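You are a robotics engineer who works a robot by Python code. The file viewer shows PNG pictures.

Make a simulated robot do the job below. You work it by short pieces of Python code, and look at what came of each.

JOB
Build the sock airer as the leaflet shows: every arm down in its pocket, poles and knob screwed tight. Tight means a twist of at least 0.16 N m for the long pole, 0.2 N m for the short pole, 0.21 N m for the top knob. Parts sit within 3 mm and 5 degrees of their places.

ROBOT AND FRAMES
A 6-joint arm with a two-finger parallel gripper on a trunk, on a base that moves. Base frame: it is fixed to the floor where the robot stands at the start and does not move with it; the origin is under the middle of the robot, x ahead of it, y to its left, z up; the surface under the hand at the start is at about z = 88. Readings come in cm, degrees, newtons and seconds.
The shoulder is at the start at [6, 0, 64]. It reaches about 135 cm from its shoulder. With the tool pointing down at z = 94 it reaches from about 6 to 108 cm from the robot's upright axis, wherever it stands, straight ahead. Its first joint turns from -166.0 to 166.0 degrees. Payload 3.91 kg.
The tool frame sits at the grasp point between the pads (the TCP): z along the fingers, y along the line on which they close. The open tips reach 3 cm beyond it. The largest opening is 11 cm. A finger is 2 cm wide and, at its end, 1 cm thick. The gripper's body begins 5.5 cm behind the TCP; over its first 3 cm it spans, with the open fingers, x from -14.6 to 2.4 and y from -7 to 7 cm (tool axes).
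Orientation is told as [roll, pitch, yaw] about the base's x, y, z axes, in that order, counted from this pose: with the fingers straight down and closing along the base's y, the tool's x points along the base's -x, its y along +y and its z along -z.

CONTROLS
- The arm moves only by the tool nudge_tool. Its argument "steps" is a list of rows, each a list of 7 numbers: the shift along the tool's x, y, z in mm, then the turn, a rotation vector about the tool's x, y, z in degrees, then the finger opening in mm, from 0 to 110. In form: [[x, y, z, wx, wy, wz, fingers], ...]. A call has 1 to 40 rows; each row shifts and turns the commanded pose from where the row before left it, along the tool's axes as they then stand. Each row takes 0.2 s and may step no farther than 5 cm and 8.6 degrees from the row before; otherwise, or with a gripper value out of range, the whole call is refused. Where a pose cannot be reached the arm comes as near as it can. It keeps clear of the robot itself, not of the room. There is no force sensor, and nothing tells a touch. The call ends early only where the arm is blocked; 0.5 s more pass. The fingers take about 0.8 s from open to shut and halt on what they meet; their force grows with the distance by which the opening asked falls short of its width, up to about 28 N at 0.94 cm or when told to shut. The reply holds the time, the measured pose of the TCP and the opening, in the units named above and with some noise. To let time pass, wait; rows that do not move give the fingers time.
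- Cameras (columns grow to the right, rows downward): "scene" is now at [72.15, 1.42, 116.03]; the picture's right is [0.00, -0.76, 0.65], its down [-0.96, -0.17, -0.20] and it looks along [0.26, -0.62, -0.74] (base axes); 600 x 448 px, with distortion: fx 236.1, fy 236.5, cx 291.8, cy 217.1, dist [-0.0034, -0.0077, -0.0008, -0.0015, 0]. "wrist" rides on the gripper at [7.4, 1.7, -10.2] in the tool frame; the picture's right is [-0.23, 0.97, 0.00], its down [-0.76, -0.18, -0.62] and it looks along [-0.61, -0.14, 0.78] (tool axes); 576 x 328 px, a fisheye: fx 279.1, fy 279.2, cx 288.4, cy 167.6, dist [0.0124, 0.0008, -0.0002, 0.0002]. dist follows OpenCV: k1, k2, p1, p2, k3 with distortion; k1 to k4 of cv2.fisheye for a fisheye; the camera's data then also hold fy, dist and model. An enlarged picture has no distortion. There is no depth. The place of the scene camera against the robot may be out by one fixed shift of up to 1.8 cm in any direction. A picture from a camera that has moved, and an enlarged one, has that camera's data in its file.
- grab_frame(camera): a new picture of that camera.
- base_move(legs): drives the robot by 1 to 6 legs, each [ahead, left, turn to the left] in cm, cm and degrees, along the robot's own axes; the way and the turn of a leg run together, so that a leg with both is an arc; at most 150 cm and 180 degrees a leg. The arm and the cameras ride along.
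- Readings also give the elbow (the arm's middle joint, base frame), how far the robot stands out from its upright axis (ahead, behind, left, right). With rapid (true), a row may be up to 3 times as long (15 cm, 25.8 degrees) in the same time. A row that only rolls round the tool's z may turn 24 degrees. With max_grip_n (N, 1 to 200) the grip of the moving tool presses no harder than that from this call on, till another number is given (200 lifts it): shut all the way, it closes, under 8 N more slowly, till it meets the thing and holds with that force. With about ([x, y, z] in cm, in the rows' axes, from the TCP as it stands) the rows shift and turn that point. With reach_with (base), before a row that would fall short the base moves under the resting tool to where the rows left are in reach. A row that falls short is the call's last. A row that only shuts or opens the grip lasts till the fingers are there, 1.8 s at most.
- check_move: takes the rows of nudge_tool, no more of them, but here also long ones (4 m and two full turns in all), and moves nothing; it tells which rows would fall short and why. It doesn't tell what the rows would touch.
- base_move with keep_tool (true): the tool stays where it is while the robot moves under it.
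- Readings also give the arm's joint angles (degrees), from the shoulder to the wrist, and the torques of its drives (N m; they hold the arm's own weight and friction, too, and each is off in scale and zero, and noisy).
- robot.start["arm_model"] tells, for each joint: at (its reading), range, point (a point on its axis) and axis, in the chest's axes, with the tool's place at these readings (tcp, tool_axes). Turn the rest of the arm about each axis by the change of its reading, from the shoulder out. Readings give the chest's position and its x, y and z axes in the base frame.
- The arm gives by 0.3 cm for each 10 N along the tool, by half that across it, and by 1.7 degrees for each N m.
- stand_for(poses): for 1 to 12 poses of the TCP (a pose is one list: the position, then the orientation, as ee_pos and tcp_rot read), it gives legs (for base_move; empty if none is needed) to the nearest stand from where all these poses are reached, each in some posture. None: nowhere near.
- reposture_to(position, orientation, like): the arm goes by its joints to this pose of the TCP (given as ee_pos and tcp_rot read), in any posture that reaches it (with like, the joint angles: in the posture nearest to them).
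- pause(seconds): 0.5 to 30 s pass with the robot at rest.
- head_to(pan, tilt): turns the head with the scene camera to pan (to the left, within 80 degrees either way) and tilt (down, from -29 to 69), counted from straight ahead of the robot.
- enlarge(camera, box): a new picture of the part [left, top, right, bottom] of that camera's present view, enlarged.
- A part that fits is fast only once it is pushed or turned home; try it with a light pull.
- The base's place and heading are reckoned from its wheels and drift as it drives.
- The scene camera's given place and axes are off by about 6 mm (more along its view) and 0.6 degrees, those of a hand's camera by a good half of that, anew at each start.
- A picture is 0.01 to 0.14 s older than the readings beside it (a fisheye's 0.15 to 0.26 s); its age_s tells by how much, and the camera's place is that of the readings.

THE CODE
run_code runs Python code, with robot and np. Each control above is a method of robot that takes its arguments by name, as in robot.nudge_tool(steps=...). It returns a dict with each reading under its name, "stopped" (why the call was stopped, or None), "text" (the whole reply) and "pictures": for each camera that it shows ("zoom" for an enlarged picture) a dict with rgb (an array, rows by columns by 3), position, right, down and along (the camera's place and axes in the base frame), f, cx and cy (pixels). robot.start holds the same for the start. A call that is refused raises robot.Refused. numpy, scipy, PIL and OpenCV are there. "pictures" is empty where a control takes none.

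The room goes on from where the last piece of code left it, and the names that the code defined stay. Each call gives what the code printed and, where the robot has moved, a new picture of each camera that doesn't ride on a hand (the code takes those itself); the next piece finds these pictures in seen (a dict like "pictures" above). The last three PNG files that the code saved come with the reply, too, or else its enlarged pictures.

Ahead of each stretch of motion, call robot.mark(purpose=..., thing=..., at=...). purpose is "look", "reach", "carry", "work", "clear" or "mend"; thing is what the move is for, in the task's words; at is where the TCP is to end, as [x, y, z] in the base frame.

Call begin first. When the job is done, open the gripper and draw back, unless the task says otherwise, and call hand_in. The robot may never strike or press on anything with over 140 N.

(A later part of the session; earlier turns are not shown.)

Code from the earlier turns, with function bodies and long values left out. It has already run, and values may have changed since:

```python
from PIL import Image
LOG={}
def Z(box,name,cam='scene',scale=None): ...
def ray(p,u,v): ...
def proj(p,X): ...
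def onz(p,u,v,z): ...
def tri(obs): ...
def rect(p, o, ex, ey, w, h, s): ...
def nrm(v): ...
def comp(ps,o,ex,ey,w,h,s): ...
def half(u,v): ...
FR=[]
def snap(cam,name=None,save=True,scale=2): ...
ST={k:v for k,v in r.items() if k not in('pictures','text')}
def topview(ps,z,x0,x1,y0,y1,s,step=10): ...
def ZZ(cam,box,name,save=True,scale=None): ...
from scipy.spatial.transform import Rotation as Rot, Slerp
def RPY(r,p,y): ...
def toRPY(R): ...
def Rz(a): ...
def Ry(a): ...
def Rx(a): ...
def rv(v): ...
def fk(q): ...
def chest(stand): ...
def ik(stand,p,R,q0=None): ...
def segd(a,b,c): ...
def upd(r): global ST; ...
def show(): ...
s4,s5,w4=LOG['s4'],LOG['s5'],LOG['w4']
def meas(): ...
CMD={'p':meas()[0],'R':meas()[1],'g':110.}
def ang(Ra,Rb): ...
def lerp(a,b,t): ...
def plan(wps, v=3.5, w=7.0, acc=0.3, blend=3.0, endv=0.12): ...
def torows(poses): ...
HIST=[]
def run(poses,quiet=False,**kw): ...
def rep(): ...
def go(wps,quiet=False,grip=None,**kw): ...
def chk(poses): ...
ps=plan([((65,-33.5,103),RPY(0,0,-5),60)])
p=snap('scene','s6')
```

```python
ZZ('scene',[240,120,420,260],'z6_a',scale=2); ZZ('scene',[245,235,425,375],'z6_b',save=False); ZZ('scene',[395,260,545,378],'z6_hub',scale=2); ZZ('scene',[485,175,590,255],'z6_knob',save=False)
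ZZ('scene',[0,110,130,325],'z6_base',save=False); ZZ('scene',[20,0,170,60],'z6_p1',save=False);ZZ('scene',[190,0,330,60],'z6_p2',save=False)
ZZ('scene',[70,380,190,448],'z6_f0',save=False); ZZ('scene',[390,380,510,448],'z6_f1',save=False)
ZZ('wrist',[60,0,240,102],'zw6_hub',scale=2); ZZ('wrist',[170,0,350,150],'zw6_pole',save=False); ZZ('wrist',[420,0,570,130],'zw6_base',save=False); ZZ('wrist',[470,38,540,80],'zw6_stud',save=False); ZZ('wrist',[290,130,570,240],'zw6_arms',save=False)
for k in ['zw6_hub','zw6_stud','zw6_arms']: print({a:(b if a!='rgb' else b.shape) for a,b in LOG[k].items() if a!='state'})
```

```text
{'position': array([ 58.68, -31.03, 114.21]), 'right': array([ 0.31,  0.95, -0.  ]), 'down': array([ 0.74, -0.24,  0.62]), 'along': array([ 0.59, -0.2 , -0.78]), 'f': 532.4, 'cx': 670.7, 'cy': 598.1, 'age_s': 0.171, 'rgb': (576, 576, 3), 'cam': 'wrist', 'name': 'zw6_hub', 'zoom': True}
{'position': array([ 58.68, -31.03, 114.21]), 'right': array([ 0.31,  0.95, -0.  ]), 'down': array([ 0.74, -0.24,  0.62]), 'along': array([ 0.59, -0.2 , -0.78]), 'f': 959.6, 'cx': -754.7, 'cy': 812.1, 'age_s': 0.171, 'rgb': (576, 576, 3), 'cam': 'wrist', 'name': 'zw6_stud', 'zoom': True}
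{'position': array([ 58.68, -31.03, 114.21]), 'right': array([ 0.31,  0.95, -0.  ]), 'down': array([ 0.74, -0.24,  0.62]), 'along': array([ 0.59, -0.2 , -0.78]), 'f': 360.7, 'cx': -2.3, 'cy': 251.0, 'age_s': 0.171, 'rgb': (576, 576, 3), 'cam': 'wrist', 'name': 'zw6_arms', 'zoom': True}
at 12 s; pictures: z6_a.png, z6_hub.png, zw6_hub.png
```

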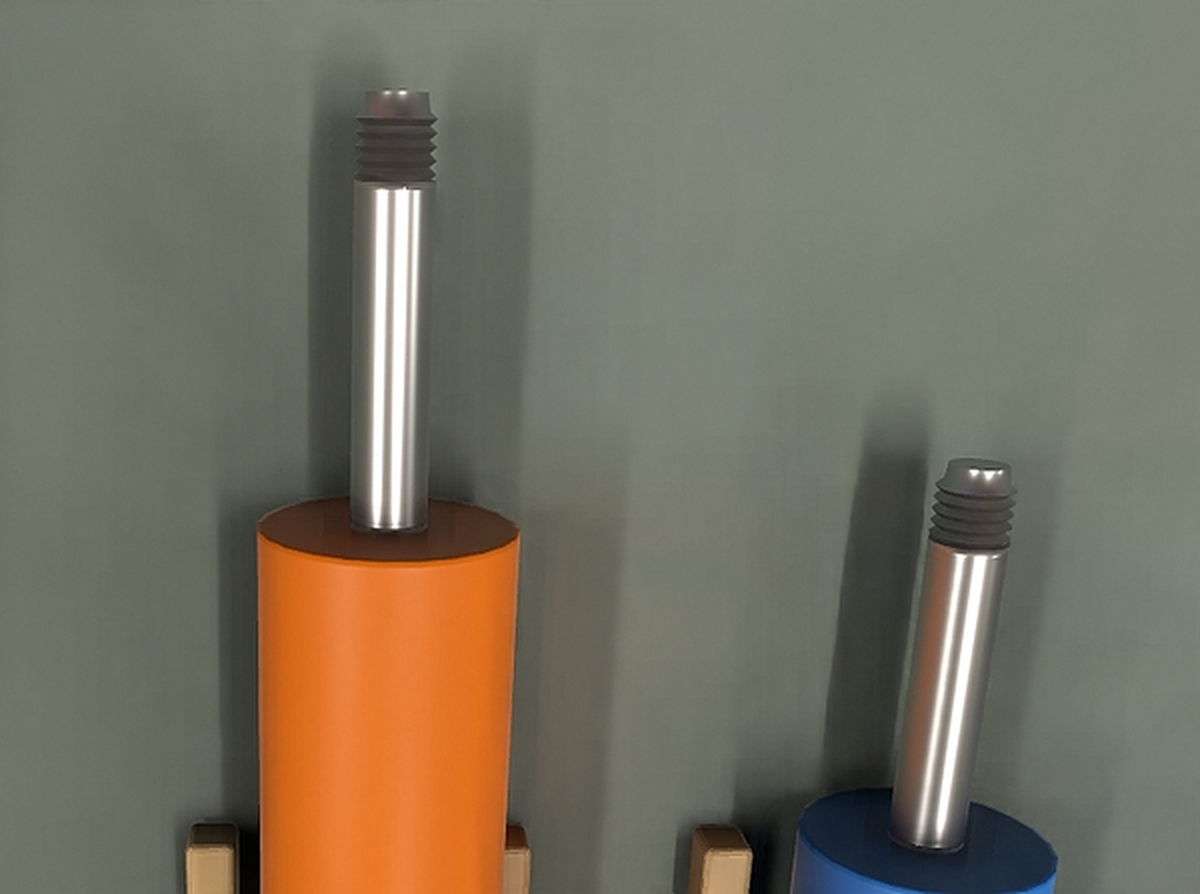

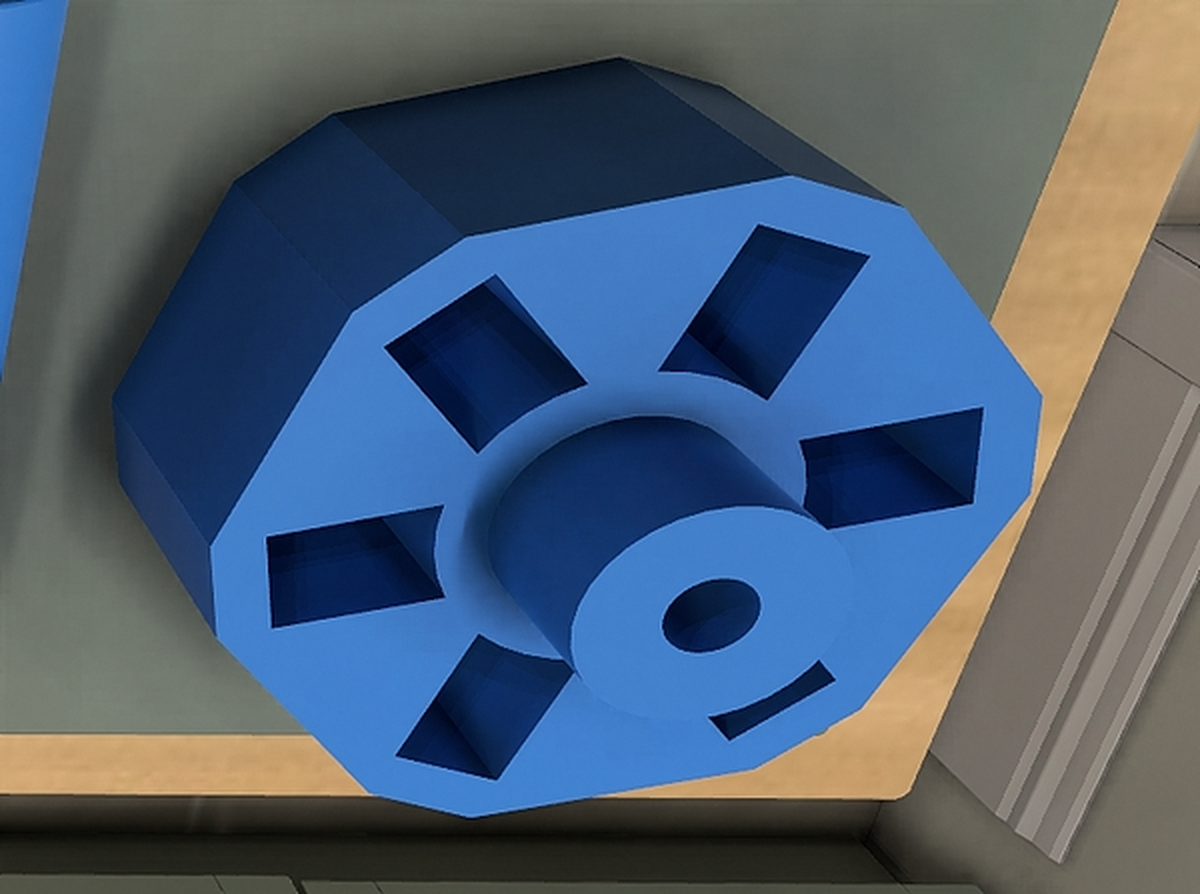

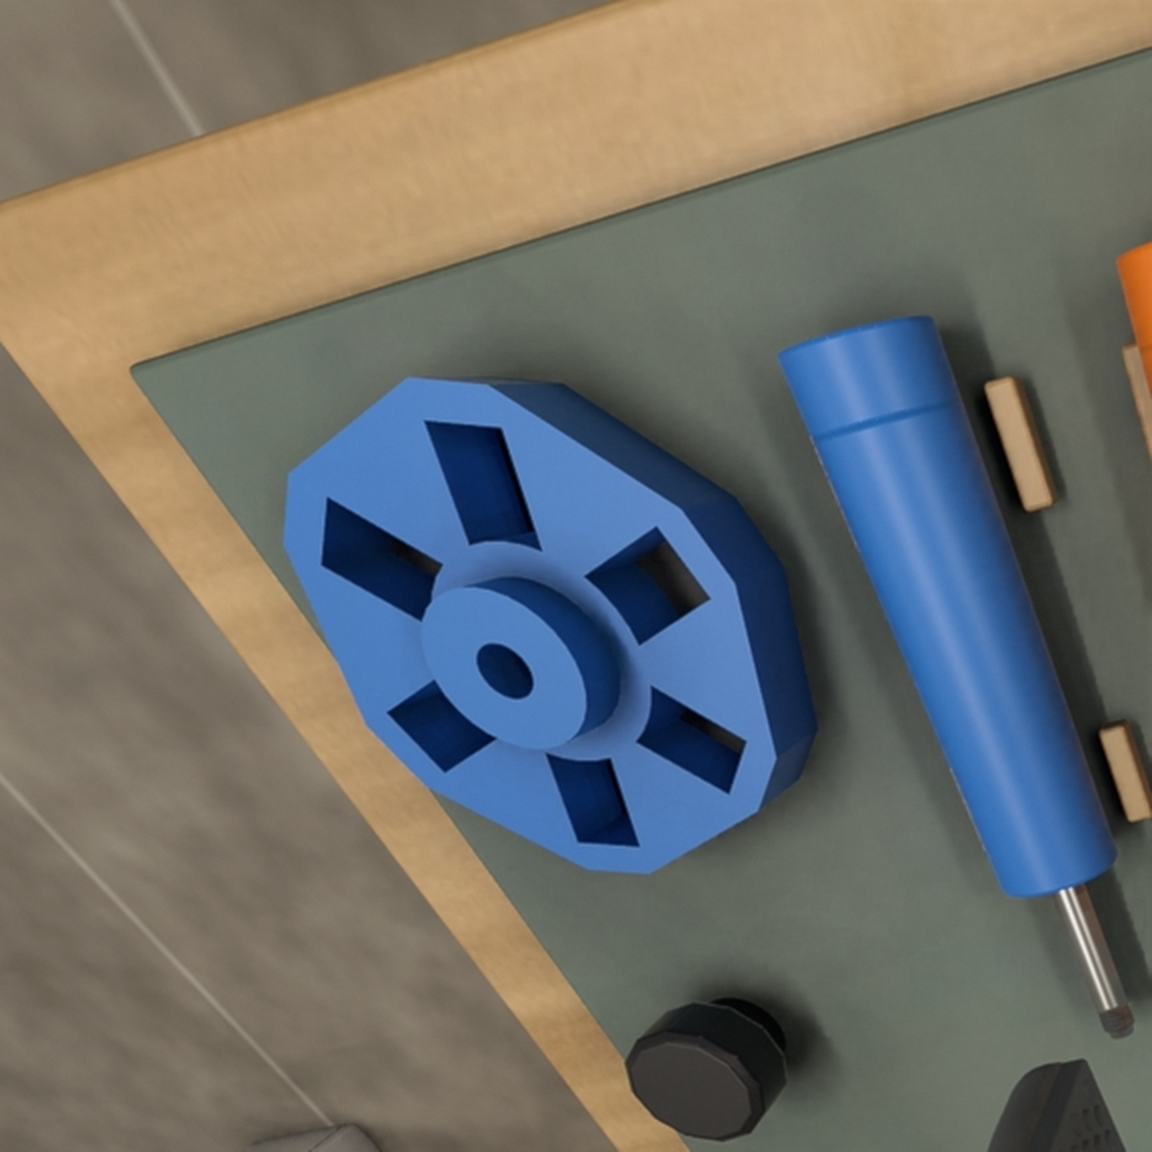

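```python
lib=r'''
import numpy as np, cv2
from scipy.spatial.transform import Rotation as Rot
PAR={}; SIG={}; PRI={}
def setp(k,v,sig=None):
    PAR[k]=np.atleast_1d(np.array(v,float)).copy(); PRI[k]=PAR[k].copy()
    if sig is not None: SIG[k]=np.broadcast_to(np.array(sig,float),PAR[k].shape).copy()
def rvm(v):
    v=np.radians(v); t=np.sqrt(v@v)
    K=np.array([[0,-v[2],v[1]],[v[2],0,-v[0]],[-v[1],v[0],0]])
    if t<1e-9: return np.eye(3)+K
    return np.eye(3)+np.sin(t)/t*K+(1-np.cos(t))/t/t*K@K
_R0=np.diag([-1.,1,-1])
def prep(p):
    if 'Rc' in p: return
    M=np.stack([p['right'],p['down'],p['along']],1); U,_,Vt=np.linalg.svd(M); p['Rc']=U@Vt
    st=p['state']; p['tp']=np.array(st['ee_pos'],float); p['tR']=Rot.from_euler('xyz',st['tcp_rot'],degrees=True).as_matrix()@_R0
    p['Rb']=rvm(np.array([0,0,st['robot x, y, heading'][2]],float)); p['bp']=np.array(list(st['robot x, y, heading'][:2])+[0.])
    p['stop']='st%.1f'%st['t']
    if p['stop'] not in PAR: setp(p['stop'],np.zeros(6),[0.02]*3+[0.04]*3)
    if p['cam']=='scene':
        p['hd']='hd%.1f'%st['t']
        if p['hd'] not in PAR: setp(p['hd'],np.zeros(3),0.04)
def vkeys(p):
    prep(p); return [p['stop'],p['stand']]+(['cs','shb','sht','fs',p['hd']] if p['cam']=='scene' else ['cw','fw'])
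def toolw(p):
    # corrected tool pose in the world, and the rigid correction
    prep(p); e=PAR[p['stop']]; o=PAR[p['stand']]
    Re=rvm(e[3:]); Ro=rvm(o[3:]); 
    A=Ro@Re; tp=Ro@(p['tp']+e[:3]-p['bp'])+p['bp']+o[:3]
    return tp,A@p['tR'],A
def cam(p):
    tp,tR,A=toolw(p)
    if p['cam']=='scene':
        c=PAR['cs']; pos=p['position']+p['Rc']@c[:3]+p['Rb']@PAR['shb']+p['tR']@PAR['sht']; R=p['Rc']@rvm(c[3:]+PAR[p['hd']]); fs=PAR['fs']
    else:
        c=PAR['cw']; pos=p['position']+p['Rc']@c[:3]; R=p['Rc']@rvm(c[3:]); fs=PAR['fw']
    pos=tp+A@(pos-p['tp']); R=A@R
    q={k:p[k] for k in('f','cx','cy','fy','dist','model','rgb') if k in p}
    q['f']=p['f']*(1+fs[0]); q['fy']=p.get('fy',p['f'])*(1+fs[0])
    q.update(position=pos,right=R[:,0],down=R[:,1],along=R[:,2])
    return q
def solve(blocks,free,iters=6,verbose=False):
    # blocks: list of (keys, fn, scale) ; fn()-> residual in sigma units
    free=[k for k in dict.fromkeys(free)]
    used=set(k for b in blocks for k in b[0]); free=[k for k in free if k in used]
    off={}; n=0
    for k in free: off[k]=n; n+=len(PAR[k])
    for it in range(iters):
        H=np.zeros((n,n)); g=np.zeros(n); cost=0; m=0
        for keys,fn,wt in blocks:
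            r=fn(); w=wt/(1+(r/1.5)**2); cols=[]; J=[]
            for k in dict.fromkeys(keys):
                if k not in off: continue
                for i in range(len(PAR[k])):
                    if SIG[k][i]<=0: continue
                    h=1e-4; PAR[k][i]+=h; J.append((fn()-r)/h); PAR[k][i]-=h; cols.append(off[k]+i)
            cost+=np.sum(np.minimum(r*r,9)); m+=len(r)
            if not cols: continue
            J=np.array(J); H[np.ix_(cols,cols)]+=(J*w)@J.T; g[cols]+=(J*w)@r
        for k in free:
            s=np.where(SIG[k]>0,SIG[k],1e-6); i=np.arange(len(s))+off[k]; H[i,i]+=1/s**2; g[i]+=(PAR[k]-PRI[k])/s**2*(SIG[k]>0)
        d=-np.linalg.solve(H,g)
        for k in free: PAR[k]+=d[off[k]:off[k]+len(PAR[k])]
        if verbose: print('it',it,'rms',np.sqrt(cost/m),'step',abs(d).max())
        if abs(d).max()<2e-3: break
    C=np.sqrt(np.diag(np.linalg.inv(H)))
    return {k:C[off[k]:off[k]+len(PAR[k])] for k in free},np.sqrt(cost/m)
'''
exec(lib)
setp('cs',np.zeros(6),[0.4,0.4,0.7,0.6,0.6,0.6]); setp('cw',np.zeros(6),[0.25,0.25,0.4,0.4,0.4,0.4]); setp('shb',np.zeros(3),0.9); setp('sht',np.zeros(3),0.9)
setp('fs',0,0.003); setp('fw',0,0.003); setp('S0',np.zeros(6),[0.5,0.5,0.03,0.05,0.05,0.5]); setp('S1',np.zeros(6),0)
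st0={k:v for k,v in robot.start.items() if k not in('pictures','text','arm_model')}
for k in ['s0','z_poles','z_arms1','z_arms2','w0']:
    LOG[k]=dict(LOG[k]); LOG[k].update(cam='wrist' if k=='w0' else 'scene',state=st0,name=k,zoom=k[0]=='z'); FR.append(LOG[k])
for p in FR: p['stand']='S0' if p['state']['t']<6 else 'S1'
STAND='S1'
PTS={
'Ao-':{'zw6_hub':(425,420),'z6_hub':(497,780),'z5_poles':(733,822),'poles3':(731,803)},
'Ao+':{'zw6_hub':(501,428),'z6_hub':(396,756),'z5_poles':(694,807),'poles3':(713,793)},
'Bo1':{'zw6_hub':(657,527),'z6_hub':(272,629),'z5_poles':(651,744),'poles3':(693,740)},
'Bo2':{'zw6_hub':(710,598),'z6_hub':(266,537),'z5_poles':(659,702),'poles3':(688,702)},
'Bi1':{'zw6_hub':(587,577),'z6_hub':(444,597)},'Bi2':{'zw6_hub':(640,644),'z6_hub':(443,505)},
'Co1':{'zw6_hub':(746,741),'z6_hub':(385,347),'z5_poles':(736,622),'poles3':(706,623)},
'Co2':{'zw6_hub':(729,794),'z6_hub':(496,275),'z5_poles':(794,593),'poles3':(725,593)},
'Do+':{'zw6_hub':(639,847),'z6_hub':(759,225),'z5_poles':(913,580),'poles3':(763,574)},
'Do-':{'zw6_hub':(578,842),'z6_hub':(870,255),'z5_poles':(959,595),'poles3':(780,585)},
'Eo1':{'zw6_hub':(445,772),'z6_hub':(984,407),'z5_poles':(994,668)},
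'Eo2':{'zw6_hub':(388,712),'z6_hub':(974,503),'z5_poles':(982,709)},
'hole':{'zw6_hub':(504,671),'z6_hub':(712,615),'z5_poles':(877,755),'poles3':(781,694),'s4':(463,603)},
'vB1':{'zw6_hub':(682,507),'z6_hub':(217,637)},'vB2':{'zw6_hub':(735,581),'z6_hub':(211,546)},'vB2b':{'zw6_hub':(783,568),'z6_hub':(113,401)},
'stud':{'stud3':(668,461),'z5_base':(560,571),'w6':(1017,120),'w0':(321,323),'s0':(479,633)},
'orod':{'z6_a':(398,90),'z5_poles':(398,65),'w6':(599,286),'w4':(294,144),'poles3':(463,77),'s4':(204,468),'w0':(171,403)},
'obt':{'z6_a':(389,528),'z5_poles':(336,255),'s4':(215,546)},
'brod':{'z6_a':(980,465),'z5_poles':(629,249),'zw6_hub':(1119,1032),'poles3':(605,294),'w4':(201,116),'s4':(335,498)},
'bbt':{'z6_a':(928,840),'z5_poles':(559,423),'s4':(340,560)},
'brFR':{'z5_base':(1044,146),'w6':(866,247),'w4':(532,112),'s3':(356,52)},
'brFL':{'z5_base':(153,62),'w4':(791,93),'s0':(348,472)},
'matc':{'zw6_hub':(132,370),'w6':(140,34),'poles3':(762,839)},
'ohole':{'s4':(389,118),'w4':(267,389),'s0':(773,397)},
}
def pblock(name,view,uv):
    p=LOG[view]; uv=np.array(half(*uv)); sg=0.5 if p.get('zoom') else 0.6
    return (vkeys(p)+['P'+name],lambda:(proj(cam(p),PAR['P'+name])-uv)/sg,1.0)
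PB=[]
for k,o in PTS.items():
    setp('P'+k,tri([(LOG[v],*half(*uv)) for v,uv in o.items()])[0],10)
    PB+=[pblock(k,v,uv) for v,uv in o.items()]
import time; t=time.time()
sd,rms=solve(PB,list(PAR),iters=25); print(rms,time.time()-t)
for k in sd:
    if k[:2] not in('st','hd'): print(k,PAR[k].round(3),sd[k])
```

```text
0.9705544352673662 10.488534688949585
cs [-0.74 -0.03  0.46 -0.3   0.37  0.41] [0.11 0.21 0.11 0.14 0.15 0.09]
cw [ 0.04 -0.03  0.07  0.35  0.59 -0.21] [0.24 0.24 0.37 0.2  0.14 0.11]
shb [-0.21 -0.64  0.36] [0.49 0.48 0.66]
sht [-0.41  0.03 -0.37] [0.55 0.44 0.66]
fs [-0.] [0.]
fw [0.] [0.]
S0 [ 0.11 -0.3  -0.    0.01 -0.01  0.08] [0.12 0.19 0.03 0.05 0.04 0.16]
S1 [0. 0. 0. 0. 0. 0.] [0. 0. 0. 0. 0. 0.]
PAo- [ 54.81 -46.05  91.66] [0.3  0.27 0.35]
PAo+ [ 55.29 -44.88  91.66] [0.3  0.27 0.35]
PBo1 [ 57.29 -43.32  91.69] [0.3  0.26 0.35]
PBo2 [ 58.52 -43.16  91.66] [0.3  0.26 0.35]
PBi1 [ 57.56 -45.1   91.7 ] [0.3  0.27 0.35]
PBi2 [ 58.78 -44.95  91.67] [0.3  0.27 0.35]
PCo1 [ 60.87 -44.11  91.7 ] [0.3  0.26 0.35]
PCo2 [ 61.65 -45.1   91.71] [0.3  0.27 0.35]
PDo+ [ 61.99 -47.6   91.7 ] [0.3  0.27 0.35]
PDo- [ 61.52 -48.77  91.7 ] [0.3  0.27 0.35]
PEo1 [ 59.53 -50.31  91.7 ] [0.3  0.27 0.35]
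PEo2 [ 58.28 -50.48  91.7 ] [0.3  0.28 0.35]
Phole [ 58.39 -46.84  92.87] [0.3  0.27 0.35]
PvB1 [ 57.17 -42.77  91.63] [0.3  0.26 0.35]
PvB2 [ 58.43 -42.6   91.63] [0.3  0.26 0.35]
PvB2b [ 58.5  -42.56  89.56] [0.3  0.26 0.35]
Pstud [ 69.06 -12.1   92.36] [0.31 0.25 0.36]
Porod [ 73.7  -34.53  90.69] [0.32 0.26 0.35]
Pobt [ 69.5  -34.09  90.87] [0.31 0.26 0.35]
Pbrod [ 69.57 -40.15  90.75] [0.31 0.26 0.35]
Pbbt [ 65.41 -39.71  90.85] [0.31 0.26 0.35]
PbrFR [ 75.81 -20.26  90.04] [0.32 0.25 0.36]
PbrFL [77.24 -5.43 89.9 ] [0.32 0.26 0.38]
Pmatc [ 52.26 -51.9   89.58] [0.3  0.3  0.37]
Pohole [ 89.61 -45.39  93.01] [0.36 0.38 0.43]
at 12 s; pictures: none, as the robot has not moved
```

```python
ZZ('wrist',[180,120,260,190],'zw6_f0',save=False); ZZ('wrist',[340,90,420,160],'zw6_f1',save=False)
def overlay(p,lines,scale=2,col=(255,255,0)):
    im=np.array(Image.fromarray(p['rgb']).resize((int(p['rgb'].shape[1]*scale),int(p['rgb'].shape[0]*scale)),Image.LANCZOS)); q=cam(p)
    for L in lines:
        L=np.array(L,float); X=np.concatenate([np.linspace(a,b,8) for a,b in zip(L,L[1:])]) if len(L)<12 else L
        uv=(proj(q,X)+0.5)*scale-0.5
        if np.abs(uv).max()<1e4: cv2.polylines(im,[np.round(uv*16).astype(np.int32)],False,col,1,cv2.LINE_AA,4)
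    return im
def fingerlines(p):
    tp,tR,_=toolw(p); g=p['state']['finger_gap']/2; L=[]
    for s in(-1,1):
        L.append([tp+tR@np.array(v) for v in [(-1,s*g,-5),(-1,s*g,3),(1,s*g,3),(1,s*g,-5)]])
        L.append([tp+tR@np.array(v) for v in [(-1,s*g,3),(-1,s*(g+1),3),(1,s*(g+1),3),(1,s*g,3)]])
    return L
def savei(ims,name,axis=1):
    if isinstance(ims,list):
        m=max(i.shape[1-axis] for i in ims)
        ims=np.concatenate([np.pad(i,((0,m-i.shape[0]),(0,0),(0,0)) if axis==1 else ((0,0),(0,m-i.shape[1]),(0,0))) for i in ims],axis)
    Image.fromarray(ims).save(name+'.png')
def bright(im,g=0.55): return (255*(im/255.)**g).astype(np.uint8)
savei([bright(overlay(LOG[k],fingerlines(LOG[k]),1.25)) for k in ['zw6_f0','zw6_f1']],'fa')
savei([bright(overlay(LOG[k],fingerlines(LOG[k]),1.25)) for k in ['z6_f0','z6_f1']],'fb')
```

```text
Traceback (most recent call last):
  File "code19", line 22, in <module>
    savei([bright(overlay(LOG[k],fingerlines(LOG[k]),1.25)) for k in ['zw6_f0','zw6_f1']],'fa')
                                 ~~~~~~~~~~~^^^^^^^^
  File "code19", line 11, in fingerlines
    tp,tR,_=toolw(p); g=p['state']['finger_gap']/2; L=[]
            ~~~~~^^^
KeyError: 'stand'
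at 12 s; pictures: 069_zoom.png, 070_zoom.png
```

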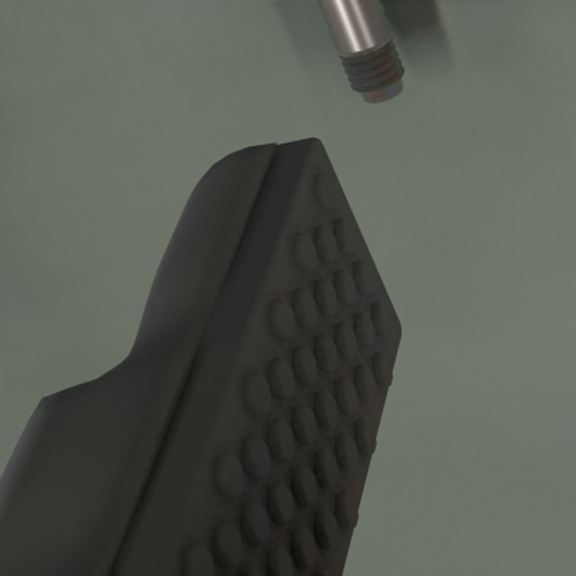

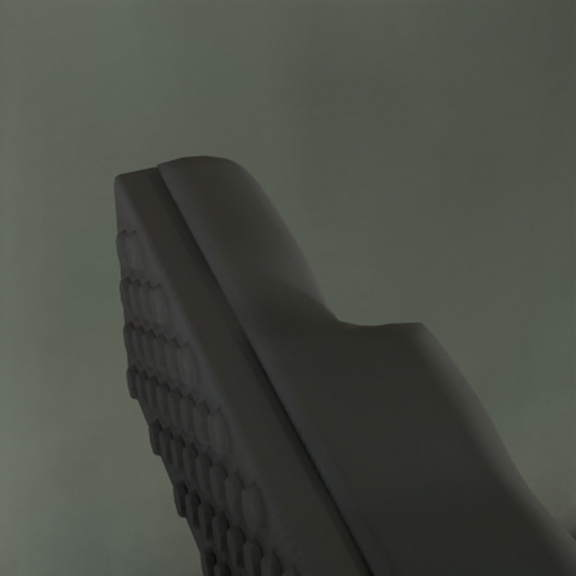

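```python
SCENE=[]   # names of the model objects that are present now
def reg(p,cam,name,zoom):
    p['cam']=cam; p['state']=dict(ST); p['name']=name; p['zoom']=zoom; p['stand']=STAND; p['objs']=list(SCENE); LOG[name]=p; FR.append(p); return p
def keep(p,scale):
    im=Image.fromarray(p['rgb']); im.resize((int(im.width*scale),int(im.height*scale)),Image.LANCZOS).save(p['name']+'.png')
def snap(cam,name,save=True,scale=2):
    p=reg(dict(robot.grab_frame(camera=cam)['pictures'][cam]),cam,name,False)
    if save: keep(p,scale)
    return p
def ZZ(cam,box,name,save=True,scale=1):
    p=reg(dict(robot.enlarge(camera=cam,box=[int(round(b)) for b in box])['pictures']['zoom']),cam,name,True)
    if save: keep(p,scale)
    return p
for p in FR: p.setdefault('stand','S1')
savei([bright(overlay(LOG[k],fingerlines(LOG[k]),1.25)) for k in ['zw6_f0','zw6_f1']],'fa')
savei([bright(overlay(LOG[k],fingerlines(LOG[k]),1.25)) for k in ['z6_f0','z6_f1']],'fb')
```

```text
at 12 s; pictures: fa.png, fb.png
```

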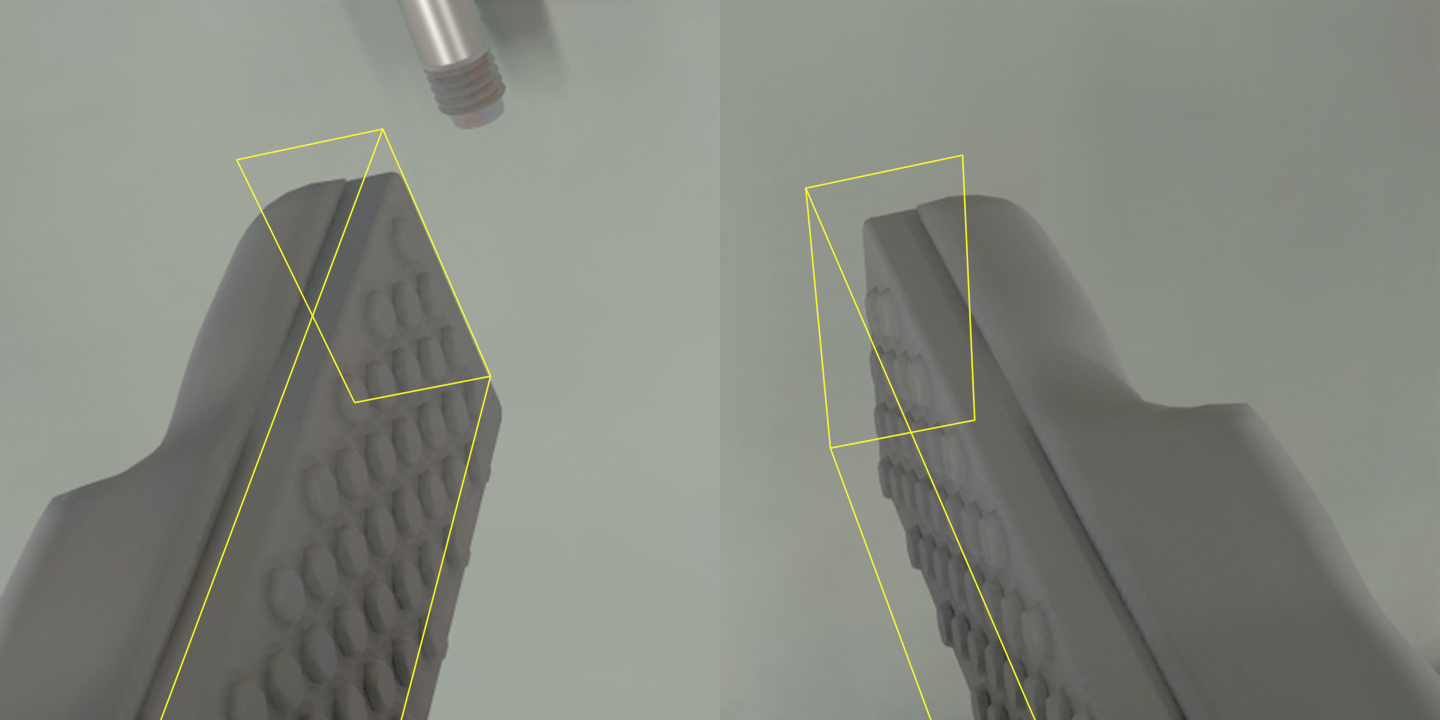

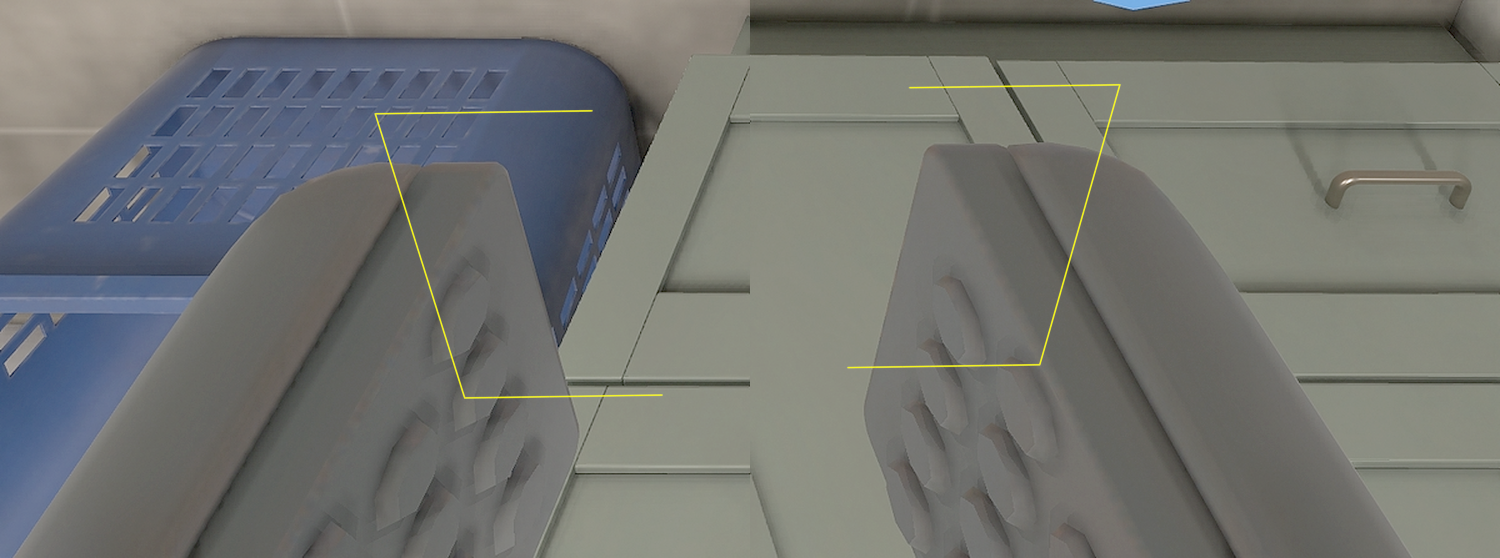

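```python
savei([bright(overlay(LOG[k],[],1.25)) for k in ['z5_f0','z5_f1']],'fb')
savei([bright(overlay(LOG[k],[],1.25)) for k in ['zw4_2','zw4_3']],'fa')
```

```text
at 12 s; pictures: fb.png, fa.png
```

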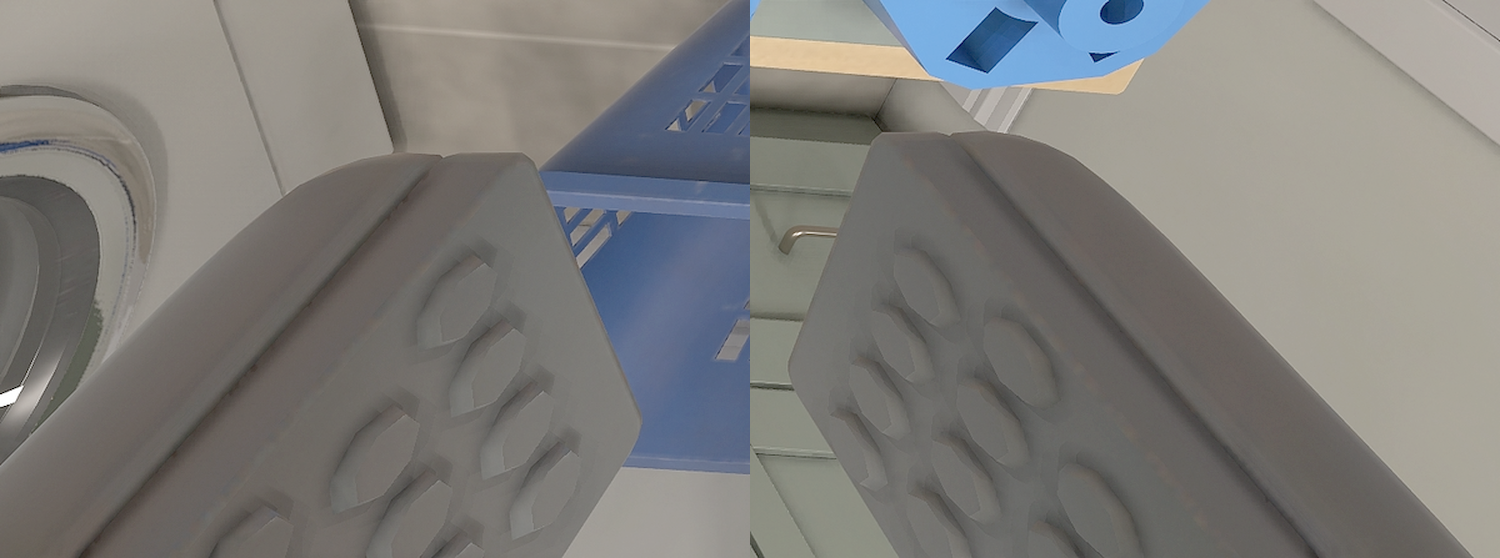

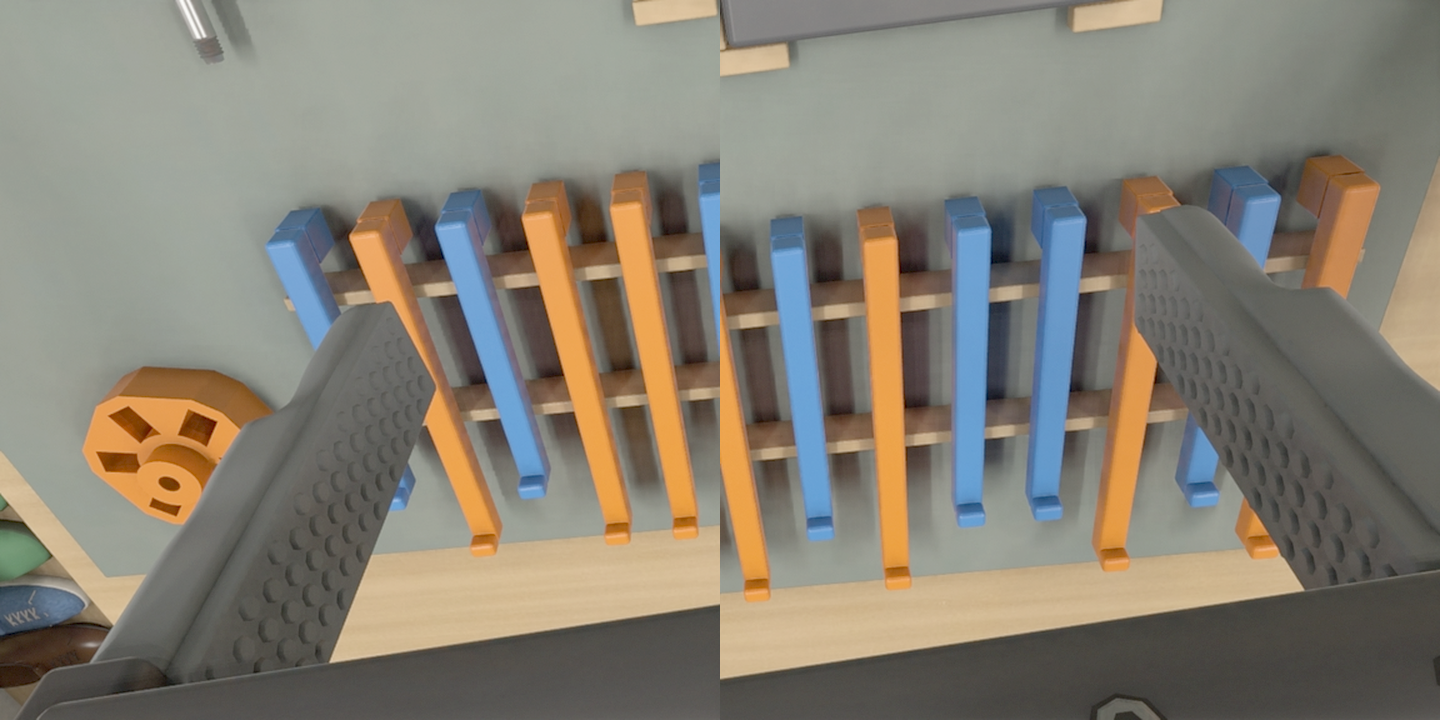

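```python
setp('fing',[0.95,0.1,2.97,0.9,0.45],[0.1,0.2,0.05,0.15,0.2])  # pad half width, set-back, tip z, groove half width, groove offset
def sc(u,v,s): return (u+0.5)/s-0.5,(v+0.5)/s-0.5
FP=[('zw6_f0',1,-1,0,(319,138)),('zw6_f0',-1,-1,0,(402,327)),('zw6_f0',1,-1,1,(277,144)),
('zw6_f1',1,1,0,(115,175)),('zw6_f1',-1,1,0,(128,389)),('zw6_f1',1,1,1,(158,166)),
('z6_f0',-1,1,0,sc(503,163,1.25)),('z6_f0',1,1,0,sc(579,433,1.25)),('z6_f0',-1,1,1,sc(420,167,1.25)),
('z6_f1',-1,-1,0,sc(177,146,1.25)),('z6_f1',1,-1,0,sc(114,414,1.25)),('z6_f1',-1,-1,1,sc(257,148,1.25)),
('z5_f0',-1,1,0,sc(529,155,1.25)),('z5_f0',1,1,0,sc(643,425,1.25)),('z5_f0',-1,1,1,sc(441,158,1.25)),
('z5_f1',-1,-1,0,sc(128,133,1.25)),('z5_f1',1,-1,0,sc(38,370,1.25)),('z5_f1',-1,-1,1,sc(200,136,1.25)),
('zw4_2',1,-1,0,sc(389,302,1.25)),('zw4_2',-1,-1,0,sc(436,387,1.25)),('zw4_3',1,1,0,sc(418,217,1.25)),('zw4_3',-1,1,0,sc(415,324,1.25))]
def fblock(view,sx,sy,kind,uv):
    p=LOG[view]; uv=np.array(uv,float)
    def fn():
        tp,tR,_=toolw(p); f=PAR['fing']; g=p['state']['finger_gap']/2
        X=tp+tR@np.array([sx*(f[3] if kind else f[0]),sy*(g+(f[4] if kind else f[1])),f[2]])
        return (proj(cam(p),X)-uv)/(p['f']/400)
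    return (vkeys(p)+['fing'],fn,1.0)
FB=[fblock(*a) for a in FP]
sd,rms=solve(PB+FB,list(PAR),iters=25); print(rms)
for k in sd:
    if k[:2] not in('st','hd'): print(k,PAR[k].round(3),sd[k])
print([b[1]().round(1) for b in FB])
```

```text
1.1436958181054684
cs [-0.61  0.25  0.49 -0.5   0.1   0.47] [0.09 0.2  0.1  0.11 0.08 0.06]
cw [-0.18 -0.27  0.36  0.43  0.6  -0.06] [0.04 0.05 0.09 0.17 0.1  0.09]
shb [ 1.9  -0.76  0.15] [0.21 0.19 0.64]
sht [ 1.54 -0.12 -0.23] [0.31 0.2  0.64]
fs [-0.] [0.]
fw [0.] [0.]
S0 [ 0.14 -0.59  0.    0.01 -0.01  0.23] [0.1  0.17 0.03 0.05 0.04 0.13]
S1 [0. 0. 0. 0. 0. 0.] [0. 0. 0. 0. 0. 0.]
PAo- [ 54.72 -46.08  91.46] [0.05 0.06 0.07]
PAo+ [ 55.2  -44.92  91.47] [0.05 0.05 0.07]
PBo1 [ 57.18 -43.38  91.49] [0.05 0.05 0.07]
PBo2 [ 58.4  -43.23  91.45] [0.05 0.05 0.07]
PBi1 [ 57.45 -45.15  91.49] [0.05 0.05 0.07]
PBi2 [ 58.65 -45.01  91.46] [0.05 0.05 0.07]
PCo1 [ 60.73 -44.18  91.48] [0.04 0.05 0.07]
PCo2 [ 61.5  -45.17  91.48] [0.04 0.05 0.07]
PDo+ [ 61.83 -47.66  91.46] [0.05 0.06 0.07]
PDo- [ 61.37 -48.82  91.45] [0.05 0.06 0.07]
PEo1 [ 59.38 -50.34  91.46] [0.05 0.06 0.07]
PEo2 [ 58.15 -50.51  91.47] [0.05 0.07 0.07]
Phole [ 58.26 -46.89  92.64] [0.05 0.05 0.07]
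PvB1 [ 57.07 -42.83  91.44] [0.05 0.05 0.07]
PvB2 [ 58.32 -42.66  91.44] [0.05 0.05 0.07]
PvB2b [ 58.38 -42.62  89.38] [0.05 0.05 0.07]
Pstud [ 68.94 -12.38  92.21] [0.05 0.04 0.08]
Porod [ 73.52 -34.66  90.51] [0.05 0.03 0.07]
Pobt [ 69.35 -34.22  90.7 ] [0.04 0.03 0.07]
Pbrod [ 69.4  -40.25  90.54] [0.04 0.04 0.07]
Pbbt [ 65.27 -39.8   90.67] [0.05 0.04 0.07]
PbrFR [ 75.63 -20.5   89.86] [0.05 0.03 0.1 ]
PbrFL [77.11 -5.76 89.81] [0.06 0.08 0.12]
Pmatc [ 52.16 -51.92  89.32] [0.07 0.11 0.12]
Pohole [ 89.5  -45.83  92.43] [0.13 0.23 0.25]
fing [0.94 0.07 2.96 0.93 0.43] [0.01 0.02 0.05 0.01 0.02]
[array([-0.1,  1. ]), array([-0.2,  0.7]), array([-0.4,  2. ]), array([-0.5,  1.1]), array([ 0.2, -2.4]), array([0.4, 1.3]), array([-0.7,  0.5]), array([0.2, 2. ]), array([-0.5,  0.2]), array([-0.6, -0.8]), array([-0.5,  0.5]), array([-0.3, -1. ]), array([ 7.9, -0. ]), array([ 7.9, -0.6]), array([10.3, -0.1]), array([0.6, 0.4]), array([0.5, 0.1]), array([-0.2, -0.2]), array([-7.1, -2.6]), array([-7.5, -2.7]), array([-11.7,  -1.2]), array([-10.6,  -1.7])]
at 12 s; pictures: none, as the robot has not moved
```

```python
np.set_printoptions(precision=3,suppress=True,linewidth=160)
for p in FR:
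    prep(p)
    if p['state']['t']>7 or not p.get('zoom'):
        print(p['name'],p['stop'],p['age_s'],p['tR'].T@(p['position']-p['tp']),np.degrees(Rot.from_matrix(p['tR'].T@p['Rc']).as_rotvec()))
import time
for i in range(3):
    r=robot.grab_frame(camera='wrist'); print(r.keys(), r['pictures']['wrist']['position'],r['pictures']['wrist']['right'])
```

```text
s3 st5.4 0.042 [-6.906 -9.417 -6.376] [ 27.414  55.601 -72.42 ]
s4 st7.8 0.034 [-6.965 -9.359 -6.4  ] [ 27.279  55.559 -72.385]
w4 st7.8 0.181 [  7.387   1.912 -10.31 ] [-27.24  -34.413  98.778]
z4_ohub st7.8 0.034 [-6.965 -9.359 -6.4  ] [ 27.279  55.559 -72.385]
z4_poles st7.8 0.034 [-6.965 -9.359 -6.4  ] [ 27.279  55.559 -72.385]
z4_arms st7.8 0.034 [-6.965 -9.359 -6.4  ] [ 27.279  55.559 -72.385]
zw4_0 st7.8 0.181 [  7.387   1.912 -10.31 ] [-27.24  -34.413  98.778]
zw4_1 st7.8 0.181 [  7.387   1.912 -10.31 ] [-27.24  -34.413  98.778]
zw4_2 st7.8 0.181 [  7.387   1.912 -10.31 ] [-27.24  -34.413  98.778]
zw4_3 st7.8 0.181 [  7.387   1.912 -10.31 ] [-27.24  -34.413  98.778]
s5 st9.4 0.047 [-7.381  0.118 -1.43 ] [-14.191  14.166 -89.206]
w5 st9.4 0.194 [  7.387   1.922 -10.31 ] [-27.25  -34.421  98.765]
z5_base st9.4 0.047 [-7.381  0.118 -1.43 ] [-14.191  14.166 -89.206]
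z5_poles st9.4 0.047 [-7.381  0.118 -1.43 ] [-14.191  14.166 -89.206]
z5_stud st9.4 0.047 [-7.381  0.118 -1.43 ] [-14.191  14.166 -89.206]
z5_a0 st9.4 0.047 [-7.381  0.118 -1.43 ] [-14.191  14.166 -89.206]
z5_a1 st9.4 0.047 [-7.381  0.118 -1.43 ] [-14.191  14.166 -89.206]
z5_a2 st9.4 0.047 [-7.381  0.118 -1.43 ] [-14.191  14.166 -89.206]
z5_f0 st9.4 0.047 [-7.381  0.118 -1.43 ] [-14.191  14.166 -89.206]
z5_f1 st9.4 0.047 [-7.381  0.118 -1.43 ] [-14.191  14.166 -89.206]
s6 st12.3 0.025 [-7.314 -0.143 -1.393] [-14.071  14.031 -89.054]
w6 st12.3 0.171 [  7.509   1.644 -10.11 ] [-27.348 -34.71   99.014]
z6_a st12.3 0.025 [-7.314 -0.143 -1.393] [-14.071  14.031 -89.054]
z6_b st12.3 0.025 [-7.314 -0.143 -1.393] [-14.071  14.031 -89.054]
z6_hub st12.3 0.025 [-7.314 -0.143 -1.393] [-14.071  14.031 -89.054]
z6_knob st12.3 0.025 [-7.314 -0.143 -1.393] [-14.071  14.031 -89.054]
z6_base st12.3 0.025 [-7.314 -0.143 -1.393] [-14.071  14.031 -89.054]
z6_p1 st12.3 0.025 [-7.314 -0.143 -1.393] [-14.071  14.031 -89.054]
z6_p2 st12.3 0.025 [-7.314 -0.143 -1.393] [-14.071  14.031 -89.054]
z6_f0 st12.3 0.025 [-7.314 -0.143 -1.393] [-14.071  14.031 -89.054]
z6_f1 st12.3 0.025 [-7.314 -0.143 -1.393] [-14.071  14.031 -89.054]
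zw6_hub st12.3 0.171 [  7.509   1.644 -10.11 ] [-27.348 -34.71   99.014]
zw6_pole st12.3 0.171 [  7.509   1.644 -10.11 ] [-27.348 -34.71   99.014]
zw6_base st12.3 0.171 [  7.509   1.644 -10.11 ] [-27.348 -34.71   99.014]
zw6_stud st12.3 0.171 [  7.509   1.644 -10.11 ] [-27.348 -34.71   99.014]
zw6_arms st12.3 0.171 [  7.509   1.644 -10.11 ] [-27.348 -34.71   99.014]
s0 st0.0 0.035 [-13.882  -6.607  -5.132] [ 43.351  20.069 -90.878]
w0 st0.0 0.181 [  7.463   1.785 -10.167] [-27.316 -34.496  98.599]
zw6_f0 st12.3 0.171 [  7.509   1.644 -10.11 ] [-27.348 -34.71   99.014]
zw6_f1 st12.3 0.171 [  7.509   1.644 -10.11 ] [-27.348 -34.71   99.014]
dict_keys(['stopped', 'text', 'taken', 'pictures']) [ 58.68 -31.03 114.21] [ 0.311  0.95  -0.003]
dict_keys(['stopped', 'text', 'taken', 'pictures']) [ 58.68 -31.03 114.21] [ 0.311  0.95  -0.003]
dict_keys(['stopped', 'text', 'taken', 'pictures']) [ 58.68 -31.03 114.21] [ 0.311  0.95  -0.003]
at 12 s; pictures: none, as the robot has not moved
```

```python
def camR(p):
    M=np.stack([p['right'],p['down'],p['along']],1); U,_,Vt=np.linalg.svd(M); return U@Vt
MS=[(LOG[k]['tR'].T@(LOG[k]['position']-LOG[k]['tp']),LOG[k]['tR'].T@LOG[k]['Rc']) for k in ['w0','w4','w6']]
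Mm=np.array([7.43,1.73,-10.2]); Rm=Rot.from_matrix([m[1] for m in MS]).mean().as_matrix(); print(Rm.T)
def toolfrom(w):
    R=camR(w)@Rm.T; return w['position']-R@Mm,R
for p in FR:
    t=p['state']['t']; w=LOG['w0' if t<6 else 'w4' if t<8 else 'w5' if t<10 else 'w6']; p['tp'],p['tR']=toolfrom(w)
for k in ['w0','w4','w5','w6']: print(k,LOG[k]['tp'],toRPY(LOG[k]['tR']),LOG[k]['state']['ee_pos'],LOG[k]['state']['tcp_rot'])
for k in ['s5','s6']: p=LOG[k]; print(k,p['tR'].T@(p['position']-p['tp']),np.degrees(Rot.from_matrix(p['tR'].T@p['Rc']).as_rotvec()))
for k in list(PAR):
    if k[:2] in('st','hd') and k[2].isdigit(): PAR[k][:]=0
for k in['cs','cw','shb','sht']: PAR[k][:]=0
sd,rms=solve(PB+FB,list(PAR),iters=30); print(rms)
for k in sd:
    if k[0]!='P' or k in('Pstud','PvB2b','Porod','Phole'): print(k,PAR[k].round(3),sd[k])
print([b[1]().round(1) for b in FB])
```

```text
[[-0.228  0.974  0.001]
 [-0.762 -0.178 -0.622]
 [-0.606 -0.143  0.783]]
w0 [ 58.251   8.135 110.877] [0.067 0.008 0.098] [58.28, 8.06, 110.91] [0.1, 0.0, -0.1]
w4 [ 75.624 -17.875 110.965] [0.036 0.111 0.451] [75.6, -18.07, 110.87] [0.0, 0.0, 0.4]
w5 [ 75.606 -17.854 110.976] [0.033 0.099 0.462] [75.58, -18.06, 110.88] [0.0, 0.0, 0.4]
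w6 [ 65.935 -33.413 104.016] [-0.104 -0.02  -4.949] [66.01, -33.3, 104.09] [-0.1, 0.1, -4.7]
s5 [-7.351 -0.094 -1.347] [-14.094  14.103 -89.149]
s6 [-7.382  0.007 -1.452] [-14.145  14.161 -89.291]
1.0668261310511686
cs [-0.78  -0.097  0.428 -0.165  0.228  0.333] [0.088 0.199 0.104 0.109 0.082 0.063]
cw [-0.348 -0.39   0.408  0.056  0.776 -0.092] [0.033 0.051 0.088 0.162 0.097 0.08 ]
shb [-0.341 -1.868  0.286] [0.174 0.18  0.638]
sht [-0.263  0.999 -0.223] [0.27  0.191 0.638]
fs [0.] [0.002]
fw [-0.001] [0.002]
S0 [ 0.188 -0.313  0.004  0.006 -0.027  0.037] [0.099 0.164 0.029 0.046 0.043 0.127]
S1 [0. 0. 0. 0. 0. 0.] [0. 0. 0. 0. 0. 0.]
st12.3 [-0.017  0.003 -0.001  0.021  0.004 -0.005] [0.019 0.019 0.019 0.038 0.038 0.036]
hd12.3 [ 0.056 -0.022  0.008] [0.037 0.036 0.036]
st9.4 [ 0.015 -0.009  0.004 -0.043  0.001  0.013] [0.019 0.019 0.019 0.035 0.037 0.035]
hd9.4 [-0.071  0.03  -0.005] [0.036 0.036 0.035]
st5.4 [-0.007  0.001 -0.002  0.008  0.004 -0.011] [0.019 0.02  0.02  0.037 0.039 0.039]
hd5.4 [-0.008 -0.006 -0.004] [0.038 0.037 0.039]
Phole [ 58.29  -47.025  92.544] [0.047 0.057 0.067]
st7.8 [ 0.002  0.006 -0.005  0.016 -0.003  0.01 ] [0.019 0.019 0.019 0.038 0.039 0.038]
hd7.8 [ 0.011 -0.011  0.004] [0.039 0.039 0.039]
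PvB2b [ 58.425 -42.726  89.26 ] [0.05  0.05  0.073]
Pstud [ 68.923 -12.311  92.141] [0.048 0.035 0.077]
st0.0 [ 0.007 -0.001  0.004 -0.01  -0.016  0.013] [0.019 0.02  0.02  0.038 0.039 0.039]
hd0.0 [ 0.013  0.011 -0.002] [0.039 0.039 0.04 ]
Porod [ 73.608 -34.695  90.422] [0.042 0.03  0.067]
fing [0.94  0.059 2.956 0.921 0.433] [0.009 0.02  0.049 0.014 0.022]
[array([-0.1, -0.7]), array([-0.5, -1. ]), array([-0.5,  0.4]), array([-0.5,  0.6]), array([-0.2, -3.2]), array([0.6, 0.9]), array([ 9.4, -1.1]), array([ 8. , -0.4]), array([ 9.5, -1.2]), array([-0.4, -0.5]), array([-0.4, -0.5]), array([-0.3, -0.4]), array([-1.4,  0.4]), array([-1.1,  1.5]), array([0.1, 0.6]), array([0.3, 0.3]), array([0.3, 1.4]), array([ 0.2, -0. ]), array([ 0.4, -1.3]), array([-0.5, -1.6]), array([-0.6,  0.2]), array([-0.6, -0.5])]
at 12 s; pictures: none, as the robot has not moved
```

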